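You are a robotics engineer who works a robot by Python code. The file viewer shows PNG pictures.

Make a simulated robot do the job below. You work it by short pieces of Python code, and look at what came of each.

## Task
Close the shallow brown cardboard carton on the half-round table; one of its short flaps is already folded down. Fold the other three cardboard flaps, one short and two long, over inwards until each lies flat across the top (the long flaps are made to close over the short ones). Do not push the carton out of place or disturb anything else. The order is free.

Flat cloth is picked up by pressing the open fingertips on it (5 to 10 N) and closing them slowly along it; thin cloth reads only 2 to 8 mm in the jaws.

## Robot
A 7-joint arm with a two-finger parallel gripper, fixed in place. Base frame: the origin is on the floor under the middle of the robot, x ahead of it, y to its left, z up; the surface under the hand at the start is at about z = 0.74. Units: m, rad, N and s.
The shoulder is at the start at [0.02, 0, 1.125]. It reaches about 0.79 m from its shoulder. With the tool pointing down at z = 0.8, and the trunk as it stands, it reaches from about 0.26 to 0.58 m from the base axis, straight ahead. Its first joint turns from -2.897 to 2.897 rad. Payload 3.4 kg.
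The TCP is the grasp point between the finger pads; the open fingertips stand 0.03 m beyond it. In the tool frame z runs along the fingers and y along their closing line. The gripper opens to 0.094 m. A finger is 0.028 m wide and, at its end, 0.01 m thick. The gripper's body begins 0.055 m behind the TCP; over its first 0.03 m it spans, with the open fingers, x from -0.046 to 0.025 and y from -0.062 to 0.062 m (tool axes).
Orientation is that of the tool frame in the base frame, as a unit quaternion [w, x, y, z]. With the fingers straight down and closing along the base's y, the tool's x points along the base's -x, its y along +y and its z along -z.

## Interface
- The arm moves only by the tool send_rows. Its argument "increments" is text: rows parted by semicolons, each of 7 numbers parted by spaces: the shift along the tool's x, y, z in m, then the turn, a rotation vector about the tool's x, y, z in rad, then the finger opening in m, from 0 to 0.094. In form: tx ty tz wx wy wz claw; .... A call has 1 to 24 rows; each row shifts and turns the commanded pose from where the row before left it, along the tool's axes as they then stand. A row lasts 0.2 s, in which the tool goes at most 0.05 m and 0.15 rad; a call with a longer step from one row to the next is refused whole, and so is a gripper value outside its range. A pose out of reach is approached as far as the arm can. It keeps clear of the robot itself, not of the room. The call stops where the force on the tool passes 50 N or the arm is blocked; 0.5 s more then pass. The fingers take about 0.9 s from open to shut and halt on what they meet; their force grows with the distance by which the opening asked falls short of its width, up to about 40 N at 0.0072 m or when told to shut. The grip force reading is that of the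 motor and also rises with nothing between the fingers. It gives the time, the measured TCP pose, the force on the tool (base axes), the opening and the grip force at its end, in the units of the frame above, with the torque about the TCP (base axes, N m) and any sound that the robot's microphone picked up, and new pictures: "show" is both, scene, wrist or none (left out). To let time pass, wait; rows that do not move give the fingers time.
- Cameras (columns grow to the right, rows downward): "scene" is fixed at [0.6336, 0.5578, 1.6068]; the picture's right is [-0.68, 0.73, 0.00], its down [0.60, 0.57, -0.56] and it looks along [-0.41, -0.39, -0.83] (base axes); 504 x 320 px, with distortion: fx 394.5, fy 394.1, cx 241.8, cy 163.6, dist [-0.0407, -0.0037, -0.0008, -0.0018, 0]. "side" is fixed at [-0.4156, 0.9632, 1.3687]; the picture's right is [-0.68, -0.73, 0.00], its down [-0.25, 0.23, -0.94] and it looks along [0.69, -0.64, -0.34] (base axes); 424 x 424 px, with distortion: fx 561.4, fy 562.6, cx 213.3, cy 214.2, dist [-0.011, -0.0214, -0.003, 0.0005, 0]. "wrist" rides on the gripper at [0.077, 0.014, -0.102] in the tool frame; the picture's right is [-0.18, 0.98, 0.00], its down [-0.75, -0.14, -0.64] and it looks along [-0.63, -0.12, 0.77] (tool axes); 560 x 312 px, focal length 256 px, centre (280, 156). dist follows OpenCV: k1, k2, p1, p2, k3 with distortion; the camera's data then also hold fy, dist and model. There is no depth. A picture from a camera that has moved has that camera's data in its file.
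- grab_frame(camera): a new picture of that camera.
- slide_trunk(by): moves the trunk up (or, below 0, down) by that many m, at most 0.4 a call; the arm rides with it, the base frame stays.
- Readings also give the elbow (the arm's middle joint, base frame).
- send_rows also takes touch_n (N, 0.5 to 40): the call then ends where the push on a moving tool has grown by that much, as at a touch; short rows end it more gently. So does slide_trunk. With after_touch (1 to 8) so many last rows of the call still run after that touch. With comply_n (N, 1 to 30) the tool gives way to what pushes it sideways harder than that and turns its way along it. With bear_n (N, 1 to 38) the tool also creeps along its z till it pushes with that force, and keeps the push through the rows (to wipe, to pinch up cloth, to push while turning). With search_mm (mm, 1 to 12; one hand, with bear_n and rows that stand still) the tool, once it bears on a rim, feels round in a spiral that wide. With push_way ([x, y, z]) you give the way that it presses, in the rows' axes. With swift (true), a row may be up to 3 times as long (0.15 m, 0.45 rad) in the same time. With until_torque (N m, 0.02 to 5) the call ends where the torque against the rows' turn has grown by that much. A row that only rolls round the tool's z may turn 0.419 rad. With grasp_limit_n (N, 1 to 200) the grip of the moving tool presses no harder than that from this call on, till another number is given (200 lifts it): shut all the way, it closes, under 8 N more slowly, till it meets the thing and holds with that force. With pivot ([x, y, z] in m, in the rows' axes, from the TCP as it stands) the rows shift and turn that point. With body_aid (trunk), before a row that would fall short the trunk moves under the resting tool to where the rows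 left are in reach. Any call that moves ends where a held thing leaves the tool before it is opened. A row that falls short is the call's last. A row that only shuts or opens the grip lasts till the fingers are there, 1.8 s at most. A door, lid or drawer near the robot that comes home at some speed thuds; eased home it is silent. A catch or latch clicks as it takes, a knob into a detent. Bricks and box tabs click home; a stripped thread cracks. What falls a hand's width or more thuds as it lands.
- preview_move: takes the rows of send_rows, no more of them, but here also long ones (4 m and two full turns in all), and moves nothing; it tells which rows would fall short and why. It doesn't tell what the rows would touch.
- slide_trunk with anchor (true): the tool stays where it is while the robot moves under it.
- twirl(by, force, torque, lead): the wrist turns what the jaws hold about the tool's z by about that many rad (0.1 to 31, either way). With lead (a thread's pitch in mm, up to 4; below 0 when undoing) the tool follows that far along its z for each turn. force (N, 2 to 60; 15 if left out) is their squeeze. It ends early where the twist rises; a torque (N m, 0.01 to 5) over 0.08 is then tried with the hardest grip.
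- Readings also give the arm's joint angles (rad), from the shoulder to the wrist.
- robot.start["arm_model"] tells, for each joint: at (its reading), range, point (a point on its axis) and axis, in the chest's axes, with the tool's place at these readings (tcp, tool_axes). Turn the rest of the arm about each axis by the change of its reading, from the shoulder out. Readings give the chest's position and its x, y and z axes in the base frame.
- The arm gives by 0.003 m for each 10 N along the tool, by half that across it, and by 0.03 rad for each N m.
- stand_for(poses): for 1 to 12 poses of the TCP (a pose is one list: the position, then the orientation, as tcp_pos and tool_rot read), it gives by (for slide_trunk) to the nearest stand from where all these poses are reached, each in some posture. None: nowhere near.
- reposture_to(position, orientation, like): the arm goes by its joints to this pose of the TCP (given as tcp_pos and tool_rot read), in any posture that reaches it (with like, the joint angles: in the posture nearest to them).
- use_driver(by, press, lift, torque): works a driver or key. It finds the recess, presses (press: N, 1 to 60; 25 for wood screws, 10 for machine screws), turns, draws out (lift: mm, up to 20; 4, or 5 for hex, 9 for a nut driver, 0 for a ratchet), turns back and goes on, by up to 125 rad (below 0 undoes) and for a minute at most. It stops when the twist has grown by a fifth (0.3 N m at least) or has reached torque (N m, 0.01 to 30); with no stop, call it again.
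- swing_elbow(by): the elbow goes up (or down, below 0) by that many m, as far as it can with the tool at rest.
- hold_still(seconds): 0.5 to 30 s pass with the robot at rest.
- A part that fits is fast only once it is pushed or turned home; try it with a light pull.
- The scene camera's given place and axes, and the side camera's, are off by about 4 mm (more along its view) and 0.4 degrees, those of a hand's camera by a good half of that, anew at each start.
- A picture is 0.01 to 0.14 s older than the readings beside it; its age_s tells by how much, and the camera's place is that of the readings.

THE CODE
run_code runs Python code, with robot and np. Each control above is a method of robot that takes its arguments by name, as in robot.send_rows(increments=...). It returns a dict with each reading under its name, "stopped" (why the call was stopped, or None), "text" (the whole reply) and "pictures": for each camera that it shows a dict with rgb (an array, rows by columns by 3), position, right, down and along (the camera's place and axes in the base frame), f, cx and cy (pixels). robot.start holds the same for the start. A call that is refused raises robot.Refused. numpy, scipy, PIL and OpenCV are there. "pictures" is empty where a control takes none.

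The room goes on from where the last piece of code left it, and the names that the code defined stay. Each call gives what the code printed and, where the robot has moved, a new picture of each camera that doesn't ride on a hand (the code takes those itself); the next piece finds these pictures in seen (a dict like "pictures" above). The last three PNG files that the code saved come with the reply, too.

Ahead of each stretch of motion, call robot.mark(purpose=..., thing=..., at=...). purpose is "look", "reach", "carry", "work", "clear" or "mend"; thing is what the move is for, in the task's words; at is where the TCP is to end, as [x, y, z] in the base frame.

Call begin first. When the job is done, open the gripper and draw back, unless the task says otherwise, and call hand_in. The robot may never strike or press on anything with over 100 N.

Request:
begin()

```text
The code runs in /workdir/runs/start0.
t: 0.0
tcp_pos: [0.3199, 0.2508, 1.0622]
tool_rot: [-0.001, 0.001, 1.0, 0.0]
contact_force: [0.0, -0.3, 0.8]
wrist_torque: [-0.05, 0.0, -0.02]
grip_width: 0.0941
gripper_force: 0.0
joint angles: [-0.618, 0.435, 0.12, 1.813, 0.08, 0.894, 0.665]
elbow: [0.151, 0.0988, 1.4031]
trunk travel left (down, up): [-0.245, 0.141]
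chest position: [0.0013, 0.0023, 1.1232]
chest axes: [[1.0, 0.0, -0.0011], [0.0, 1.0, -0.0016], [0.0011, 0.0016, 1.0]]
at 0 s; pictures: scene, side
```

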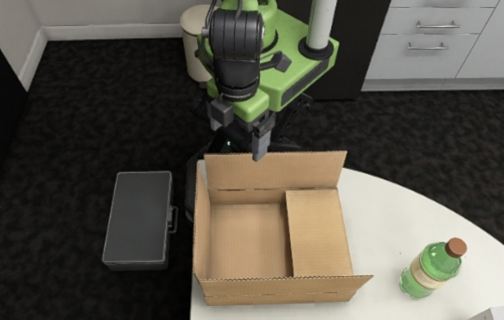

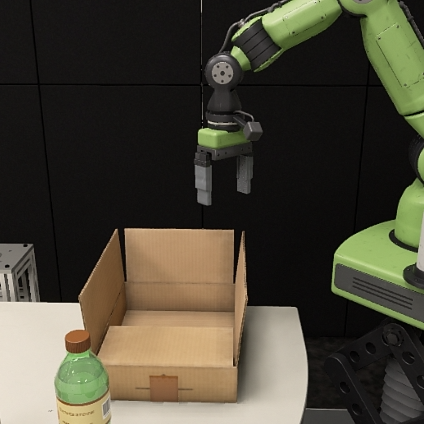

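```python
from PIL import Image
import cv2
print(robot.start.keys())
print(robot.start['text'])
print(robot.start['arm_model'])
P={}
for c in ['scene','side','wrist']:
    r=robot.grab_frame(camera=c)
    p=r['pictures'][c]; P[c]=p
    print(c,{k:v for k,v in p.items() if k!='rgb'})
    im=Image.fromarray(p['rgb']); im.resize((im.width*3,im.height*3),Image.LANCZOS).save(f'{c}.png')
```

```text
dict_keys(['stopped', 'text', 't', 'tcp_pos', 'tool_rot', 'contact_force', 'wrist_torque', 'grip_width', 'gripper_force', 'joint angles', 'elbow', 'trunk travel left (down, up)', 'chest position', 'chest axes', 'pictures', 'arm_model'])
t: 0.0
tcp_pos: [0.3199, 0.2508, 1.0622]
tool_rot: [-0.001, 0.001, 1.0, 0.0]
contact_force: [0.0, -0.3, 0.8]
wrist_torque: [-0.05, 0.0, -0.02]
grip_width: 0.0941
gripper_force: 0.0
joint angles: [-0.618, 0.435, 0.12, 1.813, 0.08, 0.894, 0.665]
elbow: [0.151, 0.0988, 1.4031]
trunk travel left (down, up): [-0.245, 0.141]
chest position: [0.0013, 0.0023, 1.1232]
chest axes: [[1.0, 0.0, -0.0011], [0.0, 1.0, -0.0016], [0.0011, 0.0016, 1.0]]
{'at': [-0.6182, 0.43459, 0.12113, 1.81375, 0.08081, 0.89413, 0.66532], 'range': [[-2.86234, 2.86234], [-1.46608, 2.05949], [-2.56563, 2.56563], [0.03491, 2.56563], [-1.46608, 1.46608], [-2.00713, 2.00713], [-3.00197, 3.00197]], 'point': [[0.0189, -0.0015, -0.1535], [0.0187, -0.0018, 0.0008], [0.0518, 0.0217, 0.0885], [0.1517, 0.0977, 0.2787], [0.2729, 0.2119, 0.1903], [0.317, 0.2465, 0.1454], [0.3171, 0.2466, 0.0754]], 'axis': [[0.0011, 0.0016, -1.0], [-0.5796, 0.8149, 0.0006], [0.3421, 0.2426, 0.9078], [-0.6647, 0.7453, 0.0513], [-0.4918, -0.3849, -0.781], [-0.6172, 0.7868, 0.0009], [0.0012, 0.002, -1.0]], 'slides': [False, False, False, False, False, False, False], 'tcp': [0.3172, 0.2469, -0.0596], 'tool_axes': [[-1.0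, 0.0001, -0.0012], [0.0001, 1.0, 0.002], [0.0012, 0.002, -1.0]]}
scene {'position': array([0.6336, 0.5578, 1.6068]), 'right': array([-0.6849,  0.7287,  0.    ]), 'down': array([ 0.6023,  0.5661, -0.5629]), 'along': array([-0.4102, -0.3855, -0.8265]), 'f': 394.5, 'cx': 241.8, 'cy': 163.6, 'fy': 394.1, 'dist': array([-0.0407, -0.0037, -0.0008, -0.0018,  0.    ]), 'model': 'radial', 'age_s': 0.07}
side {'position': array([-0.4156,  0.9632,  1.3687]), 'right': array([-0.6832, -0.7303,  0.    ]), 'down': array([-0.2461,  0.2302, -0.9415]), 'along': array([ 0.6876, -0.6432, -0.337 ]), 'f': 561.4, 'cx': 213.3, 'cy': 214.2, 'fy': 562.6, 'dist': array([-0.011 , -0.0214, -0.003 ,  0.0005,  0.    ]), 'model': 'radial', 'age_s': 0.101}
wrist {'position': array([0.2441, 0.2666, 1.1643]), 'right': array([ 0.1842,  0.9829, -0.0022]), 'down': array([ 0.7539, -0.1398,  0.6419]), 'along': array([ 0.6307, -0.1199, -0.7668]), 'f': 255.5, 'cx': 280.0, 'cy': 156.0, 'age_s': 0.037}
at 0 s; pictures: scene.png, side.png, wrist.png
```

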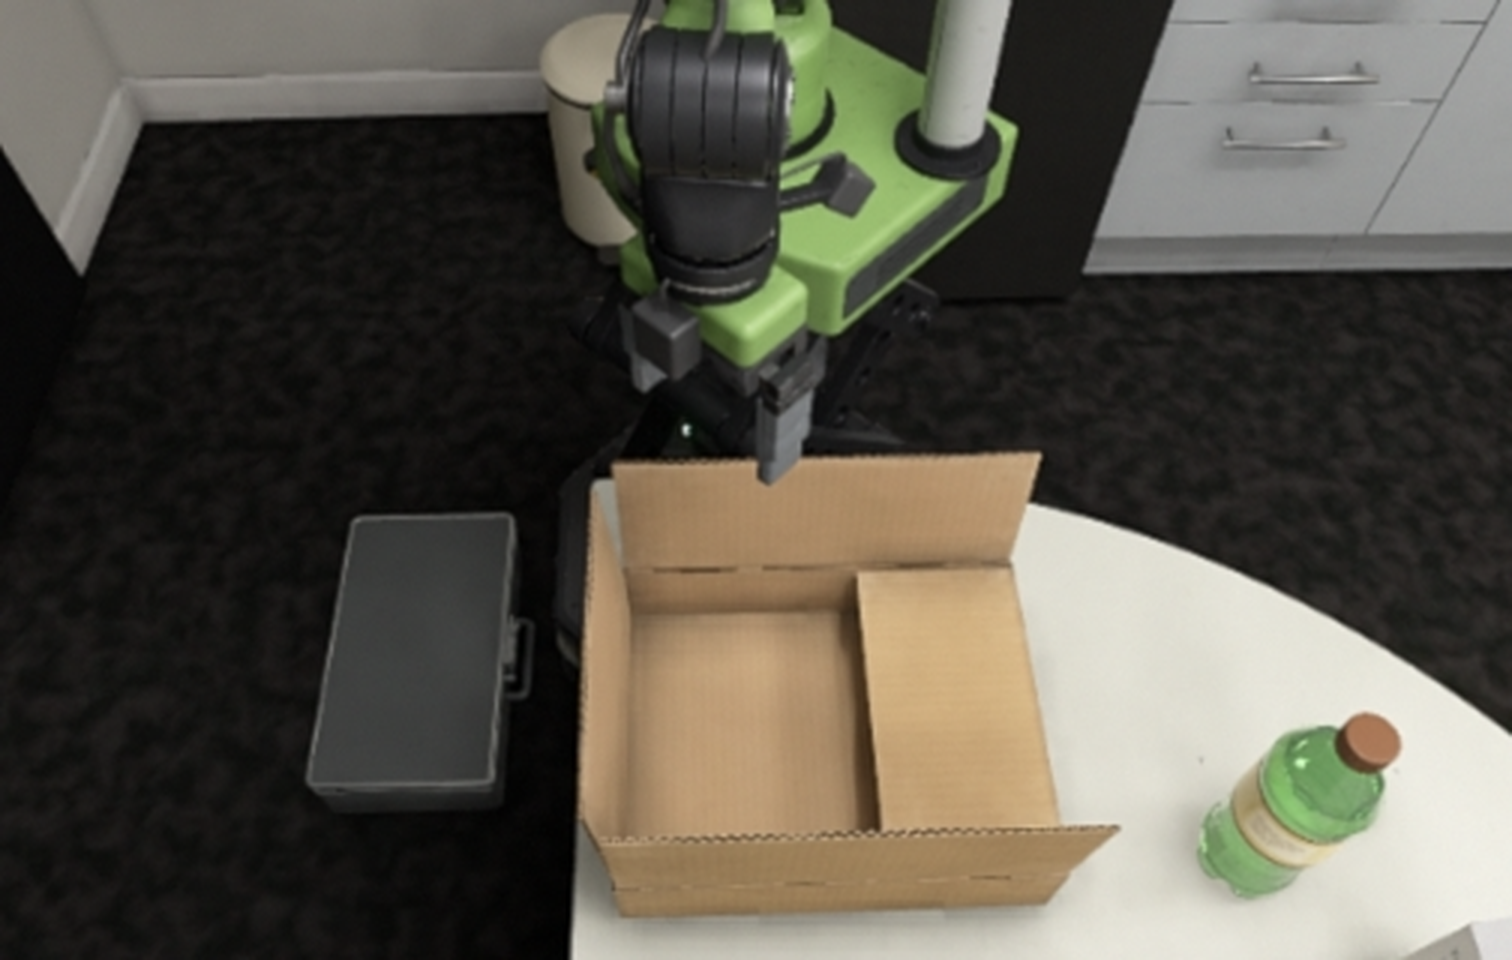

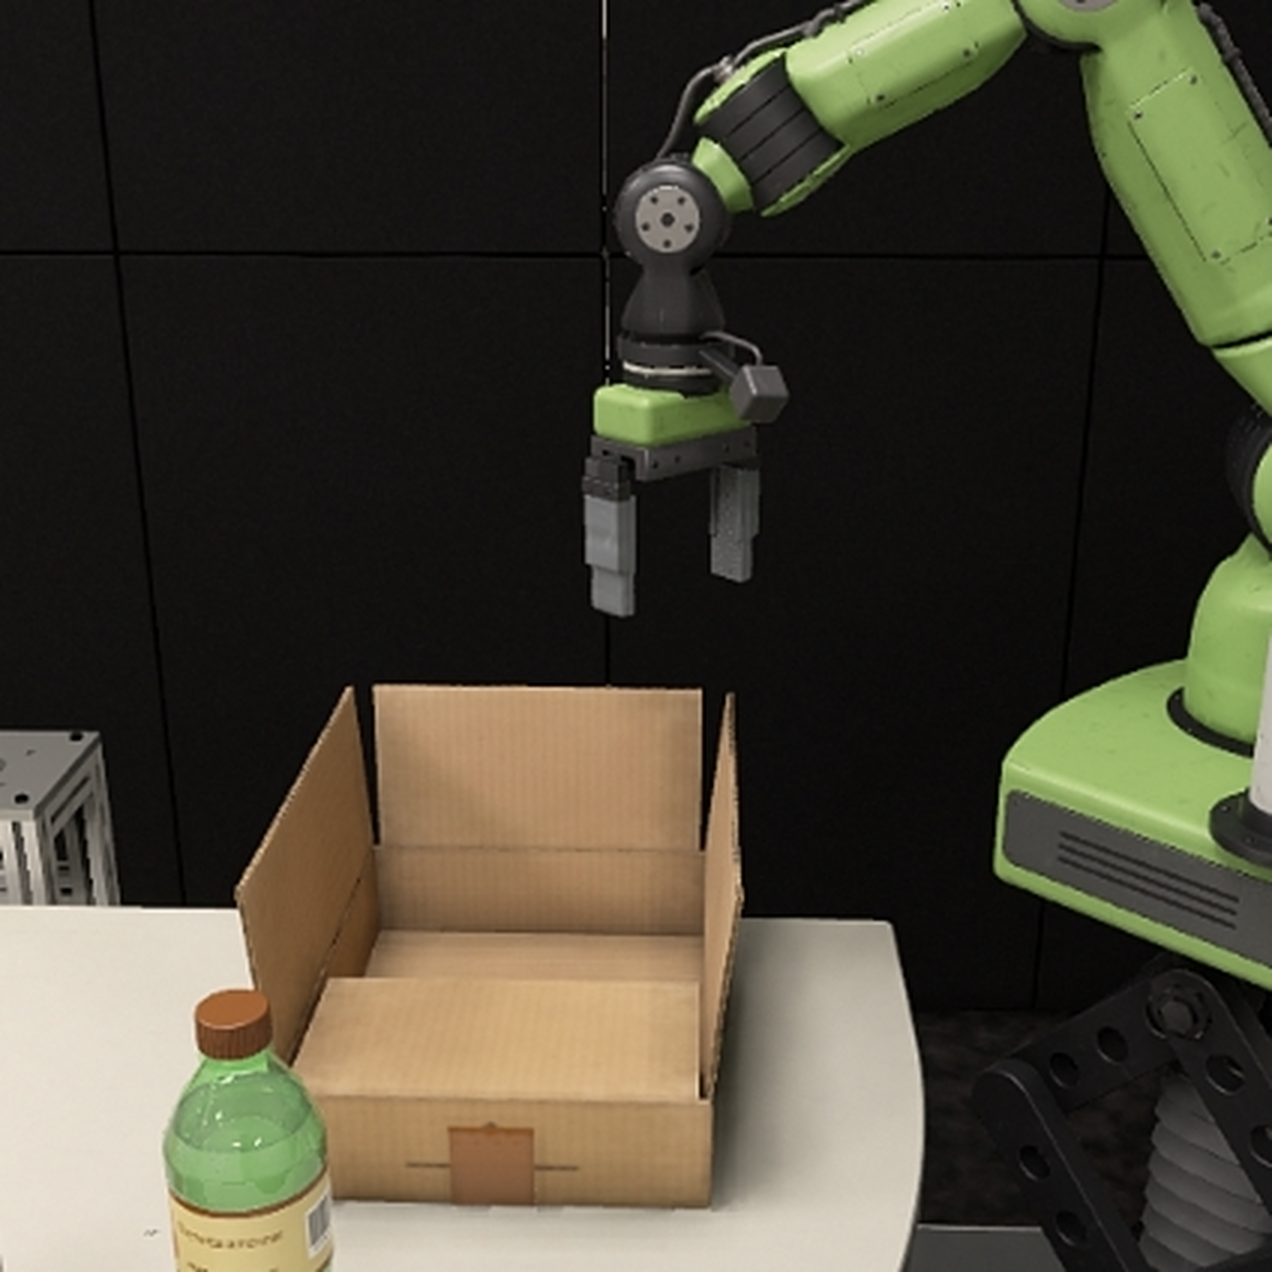

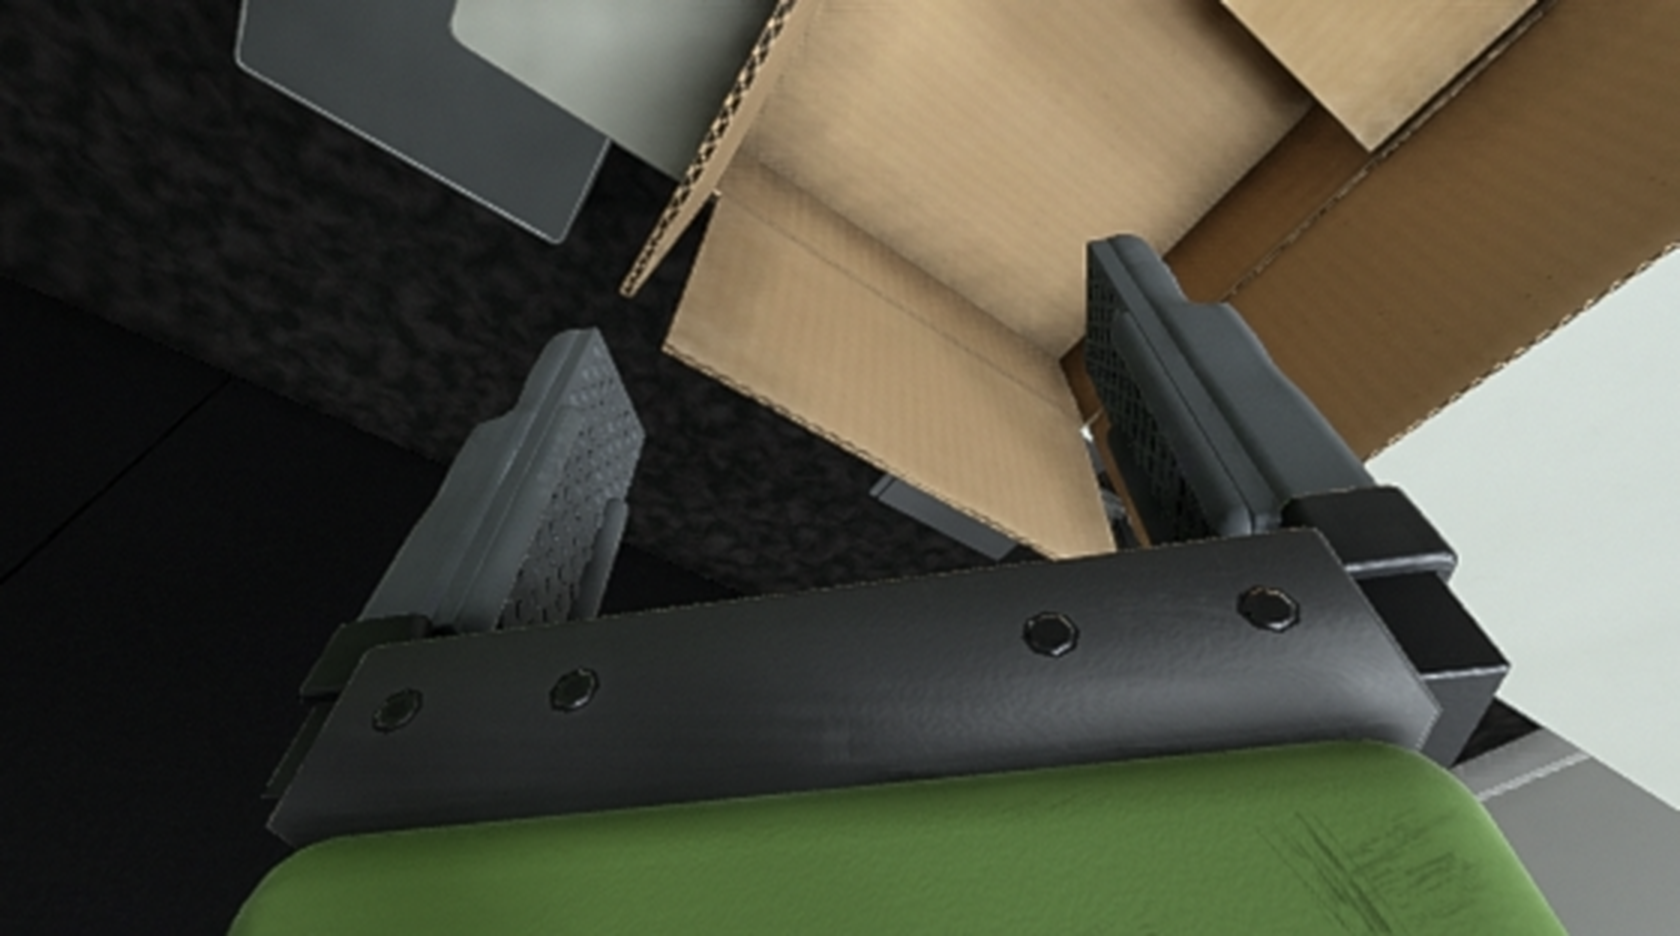

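```python
def K(p): return np.array([[p['f'],0,p['cx']],[0,p.get('fy',p['f']),p['cy']],[0,0,1.]])
def Rm(p): return np.array([p['right'],p['down'],p['along']])
def ray(p,uv,s=3):
    u=(np.array(uv,float)+0.5)/s-0.5
    d=p.get('dist',np.zeros(5))
    x=cv2.undistortPoints(u.reshape(1,1,2),K(p),np.array(d,float)).ravel()
    v=Rm(p).T@np.array([x[0],x[1],1]); return np.array(p['position']),v/np.linalg.norm(v)
def tri(*rays):
    A=np.zeros((3,3));b=np.zeros(3)
    for o,d in rays:
        M=np.eye(3)-np.outer(d,d);A+=M;b+=M@o
    x=np.linalg.solve(A,b)
    return x,[round(np.linalg.norm(np.cross(x-o,d)),4) for o,d in rays]
def onz(r,z): o,d=r; return o+d*(z-o[2])/d[2]
def proj(p,X,s=3):
    X=np.atleast_2d(X)
    c=(X-p['position'])@Rm(p).T
    u,_=cv2.projectPoints(c,np.zeros(3),np.zeros(3),K(p),np.array(p.get('dist',np.zeros(5)),float))
    return (u.reshape(-1,2)+0.5)*s-0.5
np.set_printoptions(precision=4,suppress=True)
pts={'N_top_S':((614,463),(731,692),(626,294)),'N_top_D':((1040,453),(742,893),None),
'F_top_S':((601,843),(351,686),None),'F_top_D':((1119,827),(238,893),None),
'S_top_N':((593,488),(701,689),(665,349)),'S_top_F':((582,818),(374,686),None),
'h_N_D':((1012,565),(708,1101),None),'h_N_S':((625,571),(704,851),(718,194)),
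'D_tip_N':((858,573),(698,982),None),'D_tip_F':(None,(329,978),(1369,151)),'h_F_S':((614,888),(378,846),(1086,428))}
T={}
for k,v in pts.items():
    rs=[ray(P[c],uv) for c,uv in zip(['scene','side','wrist'],v) if uv]
    T[k],e=tri(*rs); print(k,T[k],e)
for uv in [(621,915),(1049,903)]: print(onz(ray(P['scene'],uv),0.74))
print(onz(ray(P['side'],(711,1206)),0.74))
print('cap',tri(ray(P['scene'],(1370,738)),ray(P['side'],(233,1005))))
print('table corner',tri(ray(P['scene'],(594,481)),ray(P['side'],(890,922)),ray(P['wrist'],(452,35))))
def crop(p,box,s,name):
    im=Image.fromarray(p['rgb']).crop(box); im.resize((im.width*s,im.height*s),Image.BICUBIC).save(name)
crop(P['scene'],(180,135,390,315),7,'a.png');crop(P['side'],(65,215,265,415),7,'b.png')
```

```text
N_top_S [0.3399 0.1758 0.9434] [np.float64(0.0004), np.float64(0.0037), np.float64(0.0038)]
N_top_D [0.1289 0.3831 0.9432] [np.float64(0.0023), np.float64(0.0023)]
F_top_S [0.5278 0.3604 0.9427] [np.float64(0.0011), np.float64(0.0011)]
F_top_D [0.318  0.5722 0.9396] [np.float64(0.0003), np.float64(0.0003)]
S_top_N [0.3634 0.1803 0.9407] [np.float64(0.0014), np.float64(0.0027), np.float64(0.0035)]
S_top_F [0.5251 0.3418 0.939 ] [np.float64(0.0001), np.float64(0.0001)]
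h_N_D [0.1378 0.3967 0.8157] [np.float64(0.0017), np.float64(0.0017)]
h_N_S [0.3529 0.1864 0.8218] [np.float64(0.0019), np.float64(0.0038), np.float64(0.0051)]
D_tip_N [0.2273 0.3148 0.8185] [np.float64(0.0013), np.float64(0.0013)]
D_tip_F [0.3945 0.4746 0.8142] [np.float64(0.0002), np.float64(0.0002)]
h_F_S [0.5223 0.3519 0.8185] [np.float64(0.0014), np.float64(0.0031), np.float64(0.002)]
[0.5224 0.35   0.74  ]
[0.3058 0.5699 0.74  ]
[0.1404 0.388  0.74  ]
cap (array([0.1842, 0.6515, 0.9646]), [np.float64(0.0001), np.float64(0.0001)])
table corner (array([0.2796, 0.0625, 0.7443]), [np.float64(0.0019), np.float64(0.0048), np.float64(0.0064)])
at 0 s; pictures: a.png, b.png
```

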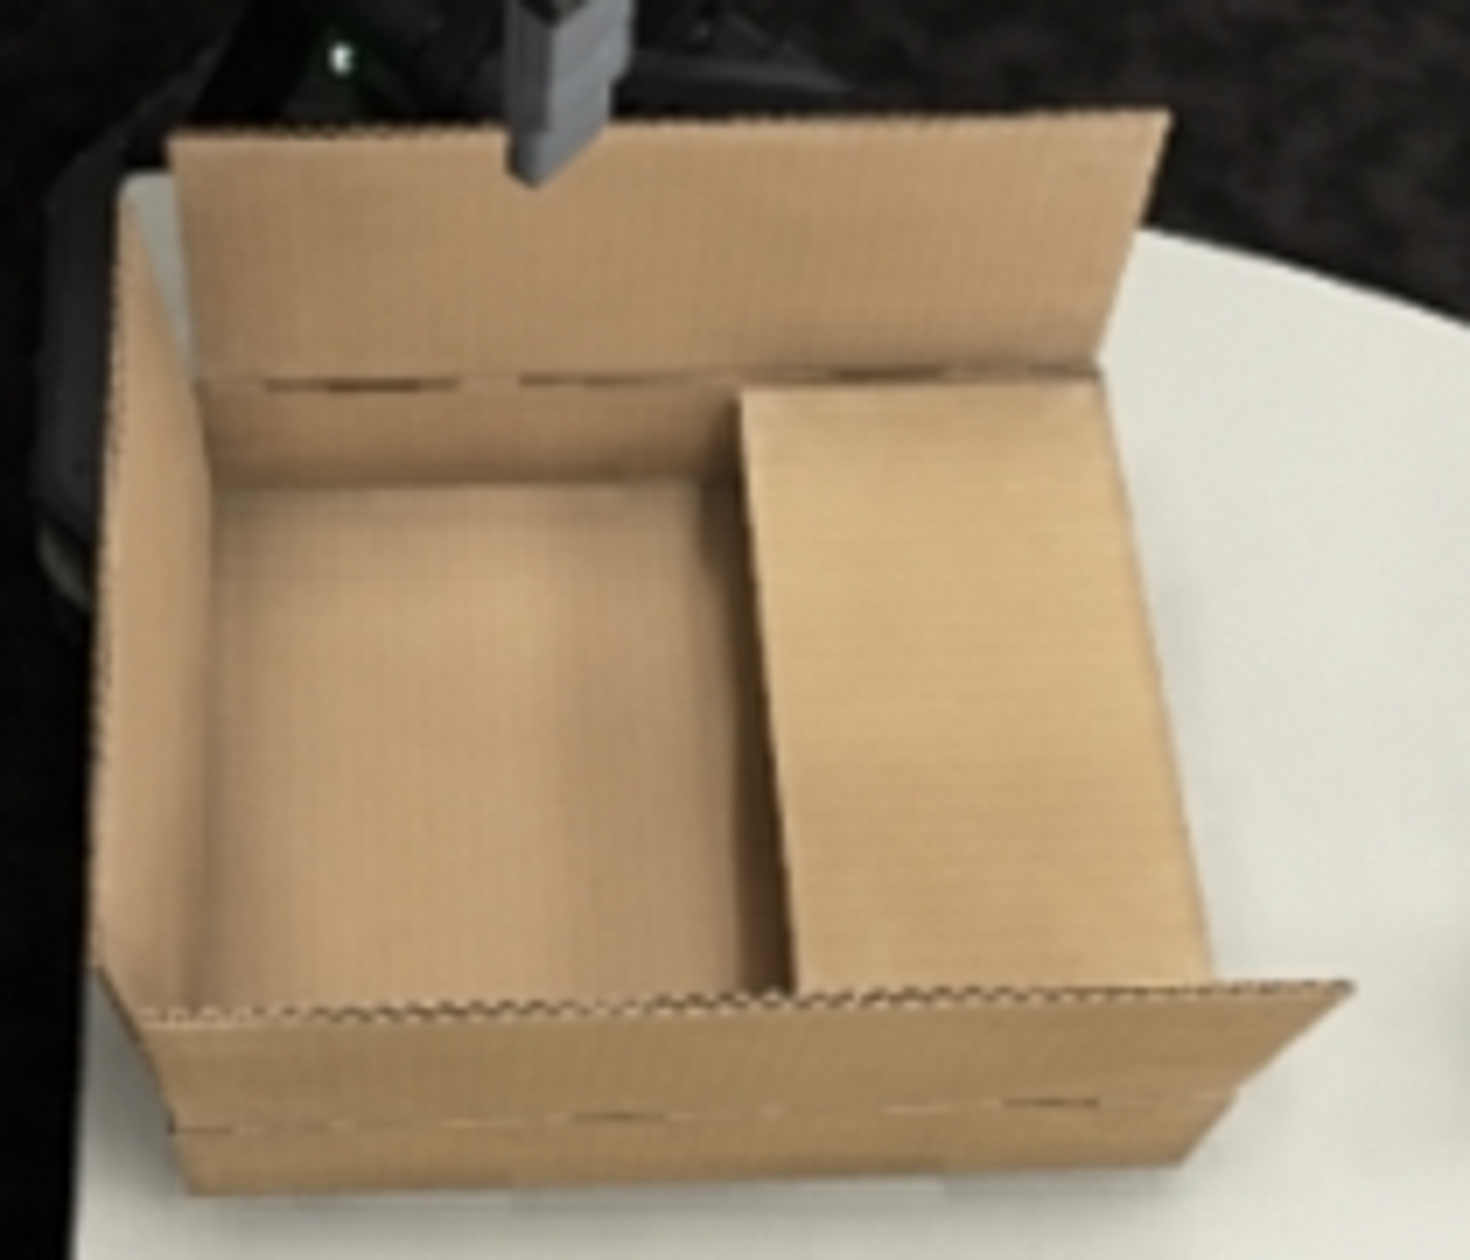

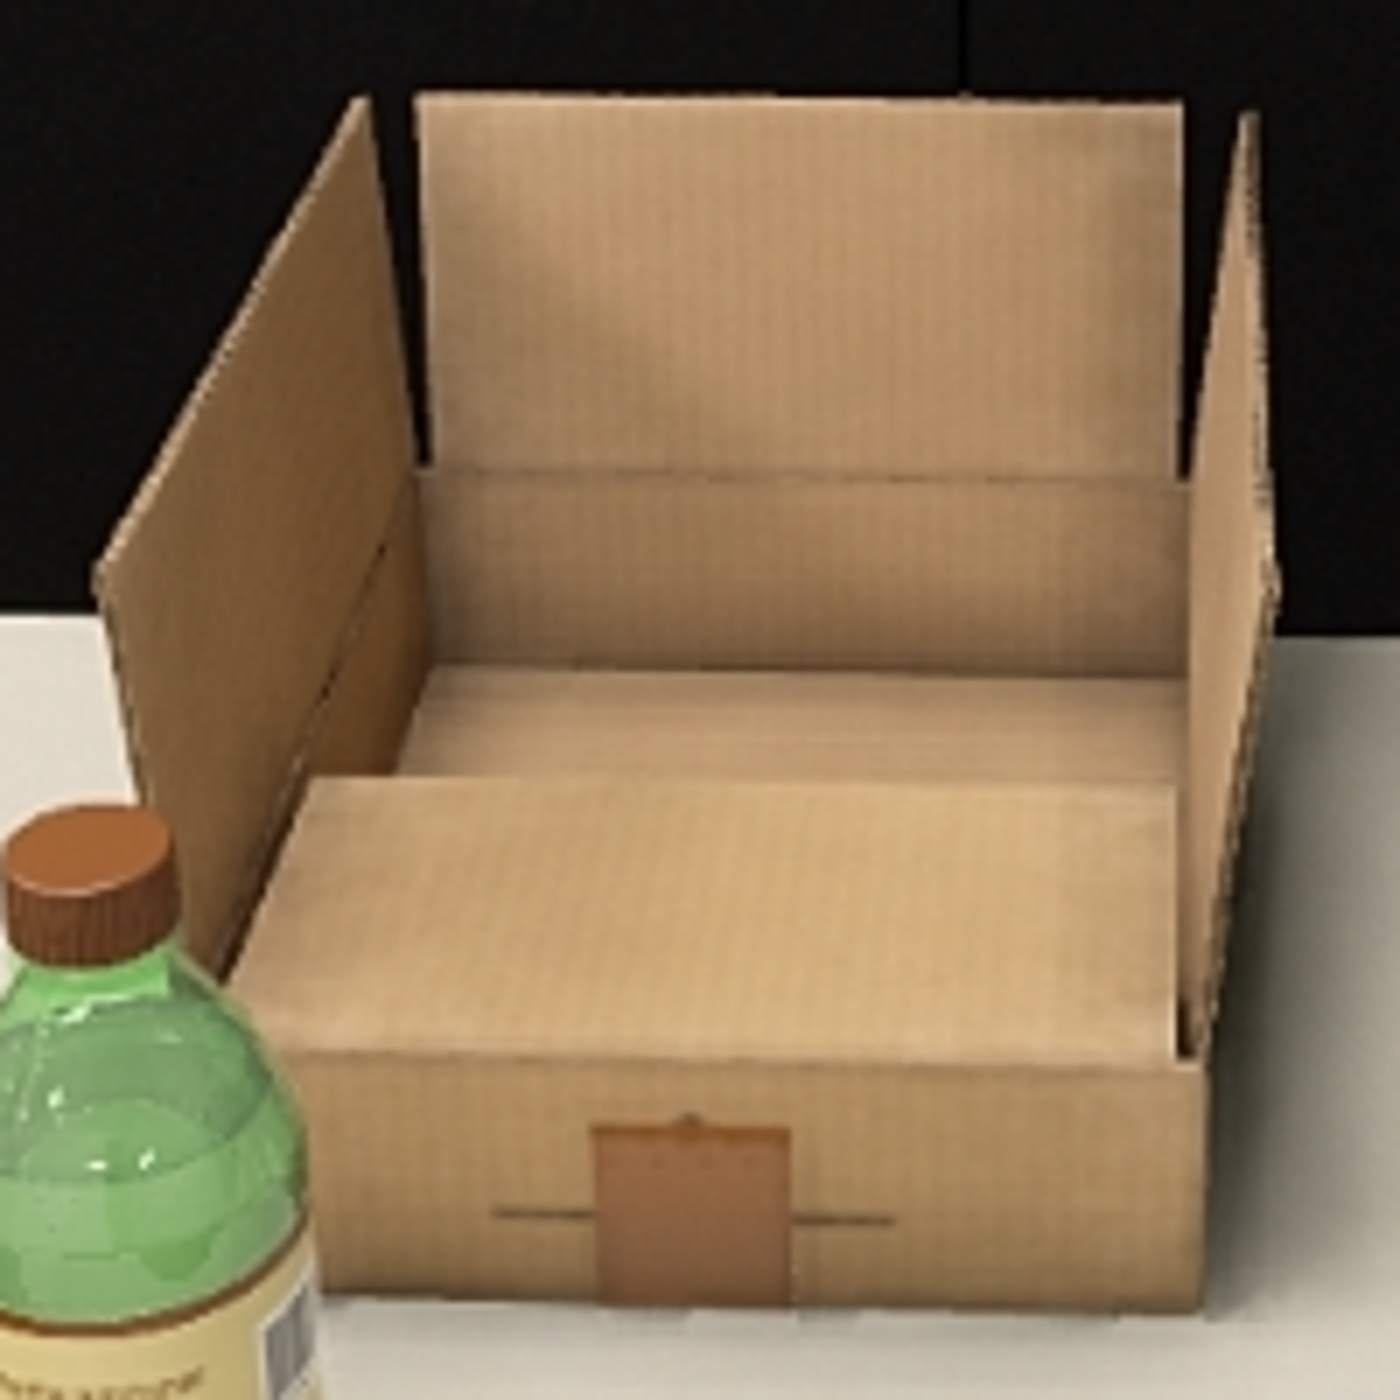

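```python
from scipy.spatial.transform import Rotation as Rot, Slerp
from scipy.interpolate import CubicSpline
U=np.array([1,1,0])/2**.5; V=np.array([-1,1,0])/2**.5; Z=np.array([0,0,1.])
B=np.array([U,V,Z]).T
def W(u,v,z): return B@np.array([u,v,z])
def loc(x): return B.T@np.array(x)
for k in T: print(k,loc(T[k]))
def q2R(q): return Rot.from_quat([q[1],q[2],q[3],q[0]])
def R2q(R): q=R.as_quat(); return [q[3],q[0],q[1],q[2]]
R0=Rot.from_matrix(np.array([-U,V,-Z]).T)
def Rt(deg): return Rot.from_rotvec(-V*np.radians(deg))*R0   # + : tips lean away from robot
print(Rt(20).apply([0,0,1])@B)
cmd=[np.array(robot.start['tcp_pos']),q2R(robot.start['tool_rot'])]
def rows(poses,g,start=None):
    p,R=start or cmd; out=[]
    for i,(p2,R2) in enumerate(poses):
        d=R.inv().apply(p2-p); w=(R.inv()*R2).as_rotvec()
        gg=g[i] if hasattr(g,'__len__') else g
        out.append(' '.join(f'{x:.5f}' for x in [*d,*w,gg])); p,R=p2,R2
    return '; '.join(out)
def go(poses,g=0.0,**kw):
    r=robot.send_rows(increments=rows(poses,g),**kw)
    cmd[0],cmd[1]=poses[-1]
    print(r['text']); print('stopped',r['stopped'],'loc',loc(r['tcp_pos']),'aim',loc(cmd[0]),'roterr',(q2R(r['tool_rot'])*cmd[1].inv()).as_rotvec())
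    if r['stopped']: cmd[0],cmd[1]=np.array(r['tcp_pos']),q2R(r['tool_rot'])
    return r
def bez(ctrl,Ra,Rb,n,rot_end=1.0):
    ctrl=np.array(ctrl); ts=np.linspace(0,1,400)
    def b(t):
        c=ctrl.copy()
        while len(c)>1: c=c[:-1]*(1-t)+c[1:]*t
        return c[0]
    pts=np.array([b(t) for t in ts]); s=np.r_[0,np.cumsum(np.linalg.norm(np.diff(pts,axis=0),axis=1))]; s/=s[-1]
    sl=Slerp([0,1],Rot.concatenate([Ra,Rb])); out=[]
    for i in range(1,n+1):
        t=i/n; e=0.4*t+0.6*(3*t*t-2*t**3)
        out.append((np.array([np.interp(e,s,pts[:,k]) for k in range(3)]),sl(min(1,e/rot_end))))
    return out
appS=bez([cmd[0],W(0.47,-0.13,1.05),W(0.498,-0.168,1.03),W(0.498,-0.160,0.948)],cmd[1],R0,10,0.9)
for p,R in appS: print(loc(p))
print(robot.preview_move(increments=rows(appS,0))['text'])
for t in [15,20,25,30]:
    R=Rt(t); tip=W(0.665,0.03,0.92); p=tip-0.03*R.apply([0,0,1])
    print(t,robot.preview_move(increments=rows([(p+[0,0,0.05],R),(p,R)],0))['text'])
```

```text
N_top_S [ 0.3647 -0.116   0.9434]
N_top_D [0.3621 0.1798 0.9432]
F_top_S [ 0.6281 -0.1183  0.9427]
F_top_D [0.6295 0.1798 0.9396]
S_top_N [ 0.3844 -0.1295  0.9407]
S_top_F [ 0.613  -0.1296  0.939 ]
h_N_D [0.3779 0.1831 0.8157]
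h_N_S [ 0.3814 -0.1177  0.8218]
D_tip_N [0.3833 0.0619 0.8185]
D_tip_F [0.6145 0.0567 0.8142]
h_F_S [ 0.6182 -0.1205  0.8185]
[ 0.342   0.     -0.9397]
[ 0.4112 -0.0582  1.0607]
[ 0.4226 -0.0722  1.0582]
[ 0.4368 -0.0897  1.0542]
[ 0.4526 -0.1093  1.048 ]
[ 0.4686 -0.1292  1.0379]
[ 0.4828 -0.1464  1.022 ]
[ 0.4921 -0.1569  1.0004]
[ 0.4964 -0.1607  0.9783]
[ 0.4978 -0.1609  0.9601]
[ 0.498 -0.16   0.948]
every row is in reach
15 would fall short: row 1, 2 (row 1: the arm is stretched; short by 0.017 m and 0.052 rad; no clear posture reaches the last pose from here; it does with the tool turned by [0.192, -0.192, 0.0] rad about the base axes; with body_aid the robot looks for a place from which the rows are in reach)
20 every row is in reach
25 every row is in reach
30 every row is in reach
at 0 s; pictures: scene, side
```

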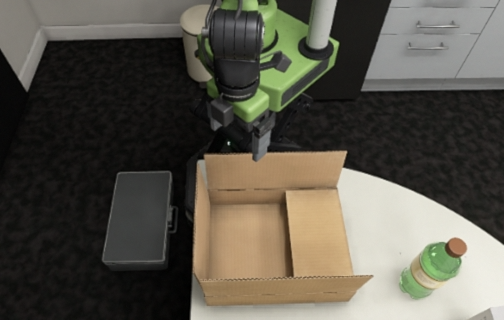

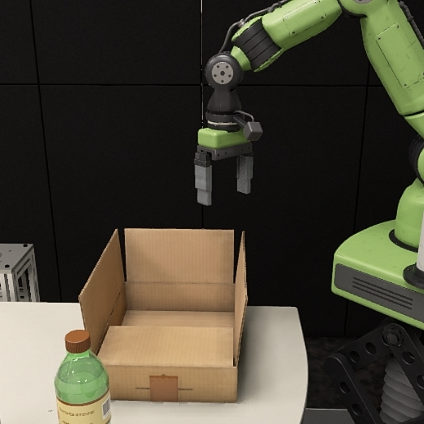

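```python
appS=bez([cmd[0],W(0.47,-0.13,1.05),W(0.498,-0.168,1.03),W(0.498,-0.158,0.950)],cmd[1],R0,12,0.9)
robot.mark(purpose='reach',thing='upright short flap of the carton',at=appS[-1][0].tolist())
r=go(appS,0.0)
def snap():
    global Q
    Q={c:robot.grab_frame(camera=c)['pictures'][c] for c in ['scene','side','wrist']}
    crop(Q['scene'],(150,110,400,320),5,'a.png');crop(Q['side'],(45,165,295,415),5,'b.png');crop(Q['wrist'],(0,0,560,312),2,'c.png')
snap()
```

```text
t: 3.6
tcp_pos: [0.4619, 0.2384, 0.9513]
tool_rot: [0.001, -0.384, 0.923, 0.0]
contact_force: [0.8, 0.2, -0.1]
wrist_torque: [-0.02, -0.03, 0.0]
grip_width: 0.0
gripper_force: 30.0
joint angles: [-0.536, 0.927, -0.112, 1.316, -0.143, 0.894, -0.209]
elbow: [0.262, 0.1397, 1.2894]
joints allow a turn about the tool's z of: [4.189, -3.665]
trunk travel left (down, up): [-0.245, 0.141]
chest position: [0.0016, 0.0016, 1.124]
chest axes: [[1.0, 0.0, -0.0017], [0.0, 1.0, -0.0016], [0.0017, 0.0016, 1.0]]
stopped None loc [ 0.4952 -0.158   0.9513] aim [ 0.498 -0.158  0.95 ] roterr [ 0.0008 -0.0018  0.0031]
at 4 s; pictures: scene, side, a.png, b.png, c.png
```

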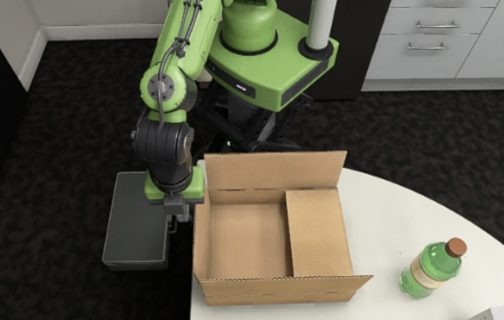

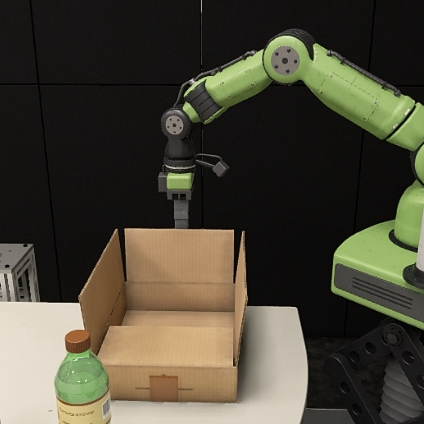

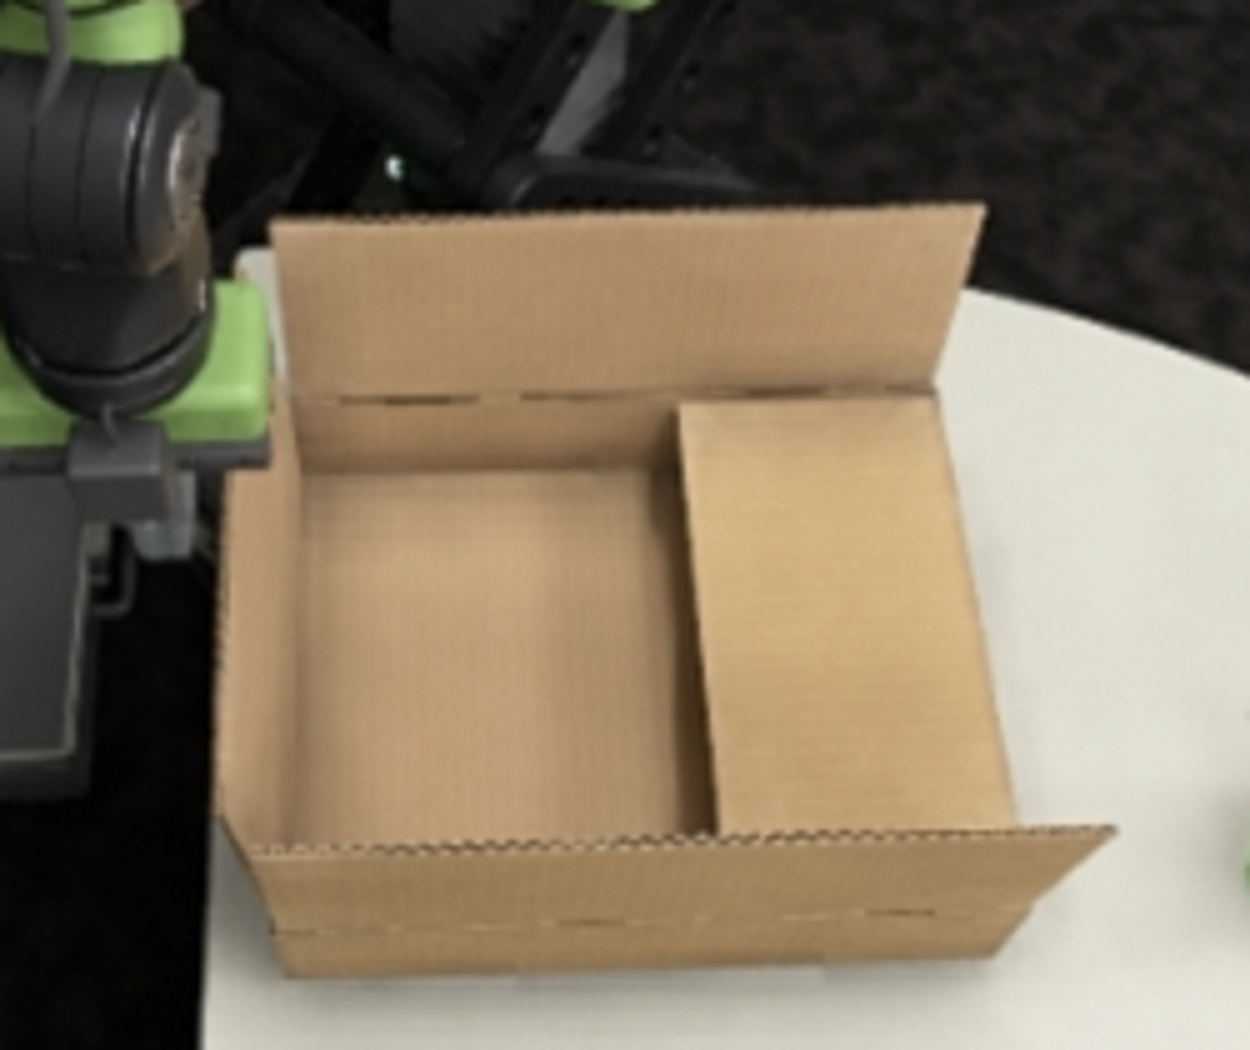

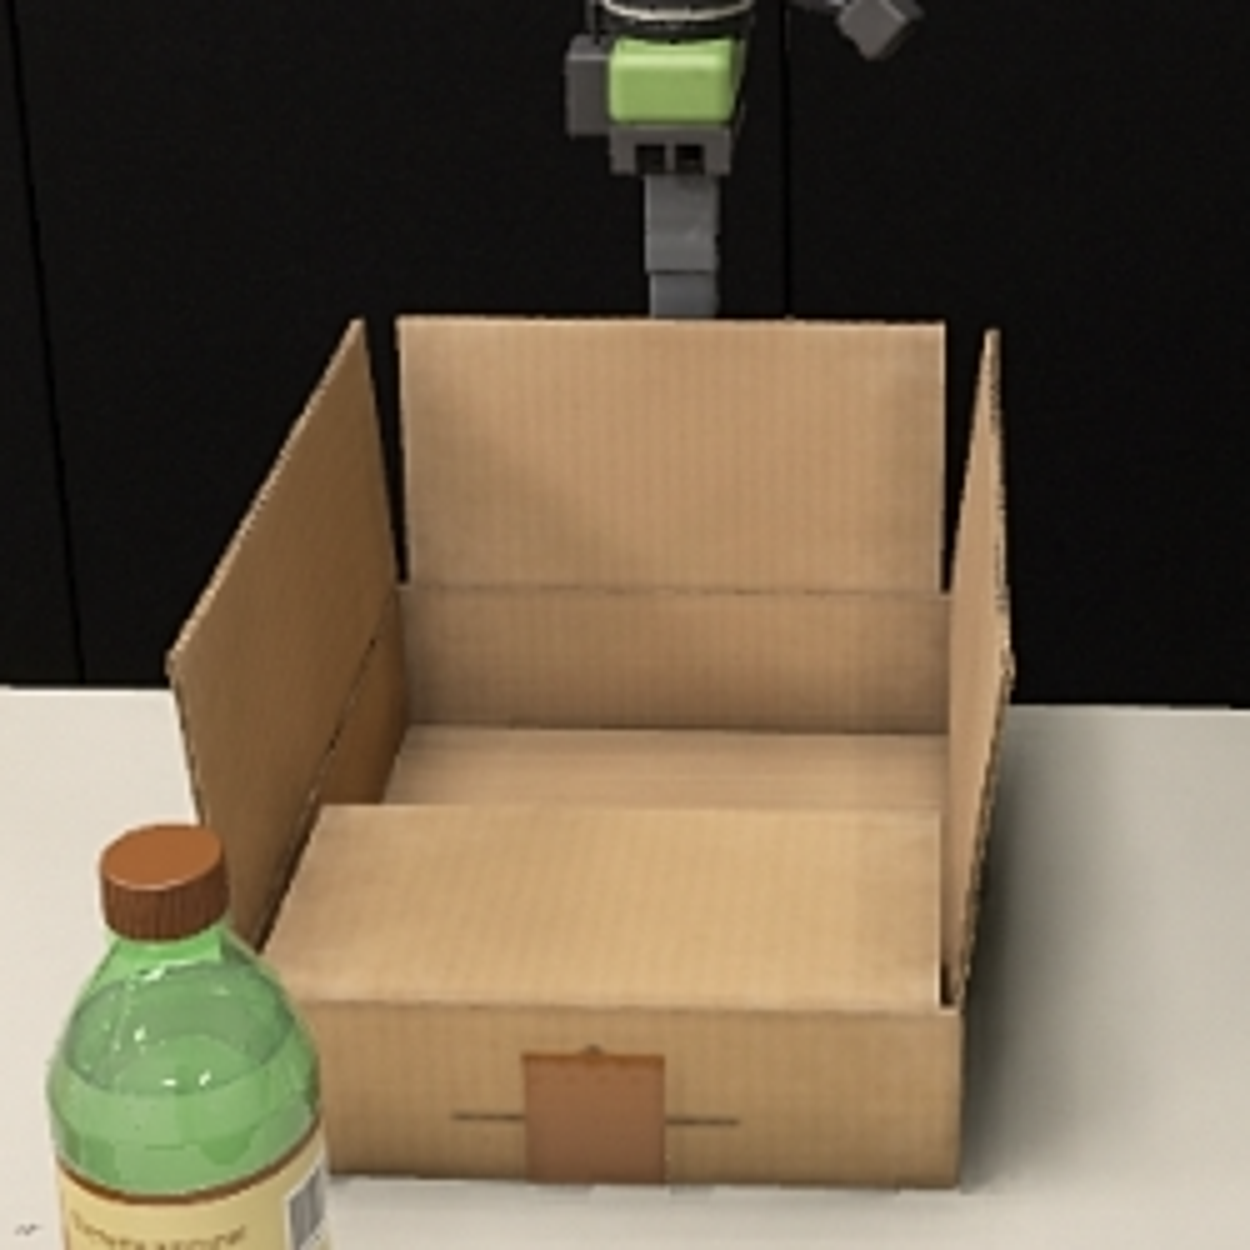

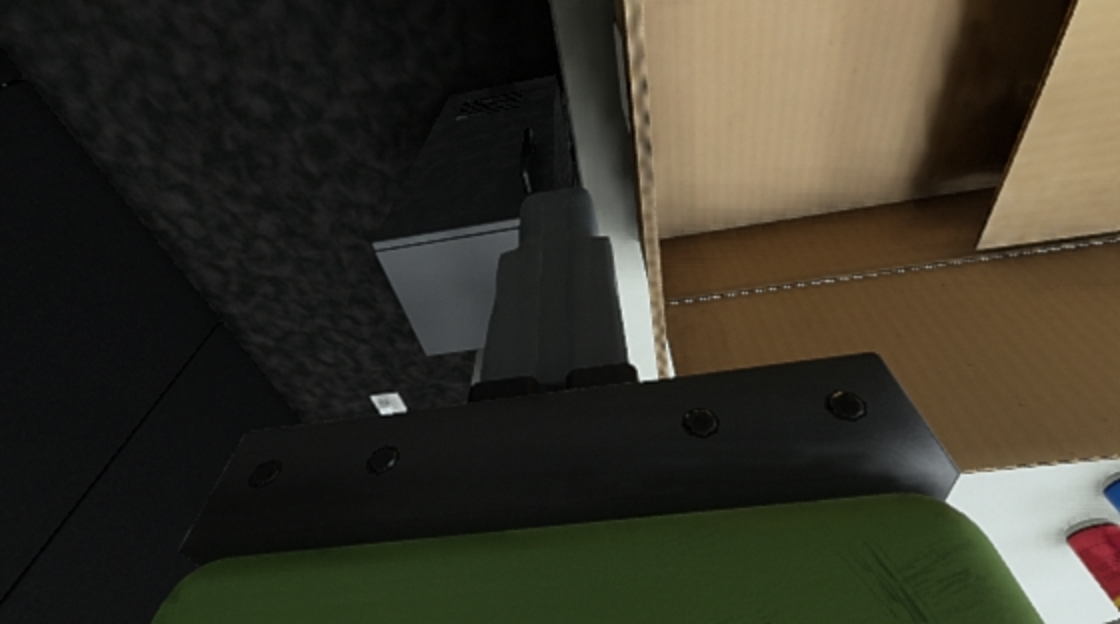

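```python
def arcS(th,r=0.103):
    t=np.radians(th)
    v=-0.120+r*np.sin(t)-0.002*np.cos(t); z=0.817+r*np.cos(t)+0.002*np.sin(t)
    return (W(0.498,v-0.010,z+0.03),R0)
ps=[arcS(t) for t in [-10,-5,0,5,11,17,24,31,38,45]]
robot.mark(purpose='work',thing='upright short flap of the carton',at=arcS(90)[0].tolist())
r=go(ps,0.0); snap()
```

```text
t: 6.1
tcp_pos: [0.3917, 0.3087, 0.9229]
tool_rot: [0.002, -0.384, 0.923, 0.0]
contact_force: [-0.4, 0.4, 0.2]
wrist_torque: [0.01, -0.03, 0.02]
grip_width: 0.0
gripper_force: 29.7
joint angles: [-0.712, 0.923, -0.047, 1.454, -0.052, 0.761, -0.07]
elbow: [0.2277, 0.1774, 1.2896]
joints allow a turn about the tool's z of: [3.84, -3.665]
trunk travel left (down, up): [-0.245, 0.141]
chest position: [0.0013, 0.002, 1.124]
chest axes: [[1.0, 0.0, -0.0015], [0.0, 1.0, -0.002], [0.0015, 0.002, 1.0]]
stopped None loc [ 0.4953 -0.0587  0.9229] aim [ 0.498  -0.0586  0.9212] roterr [ 0.0015 -0.0037  0.0031]
at 6 s; pictures: scene, side, a.png, b.png, c.png
```

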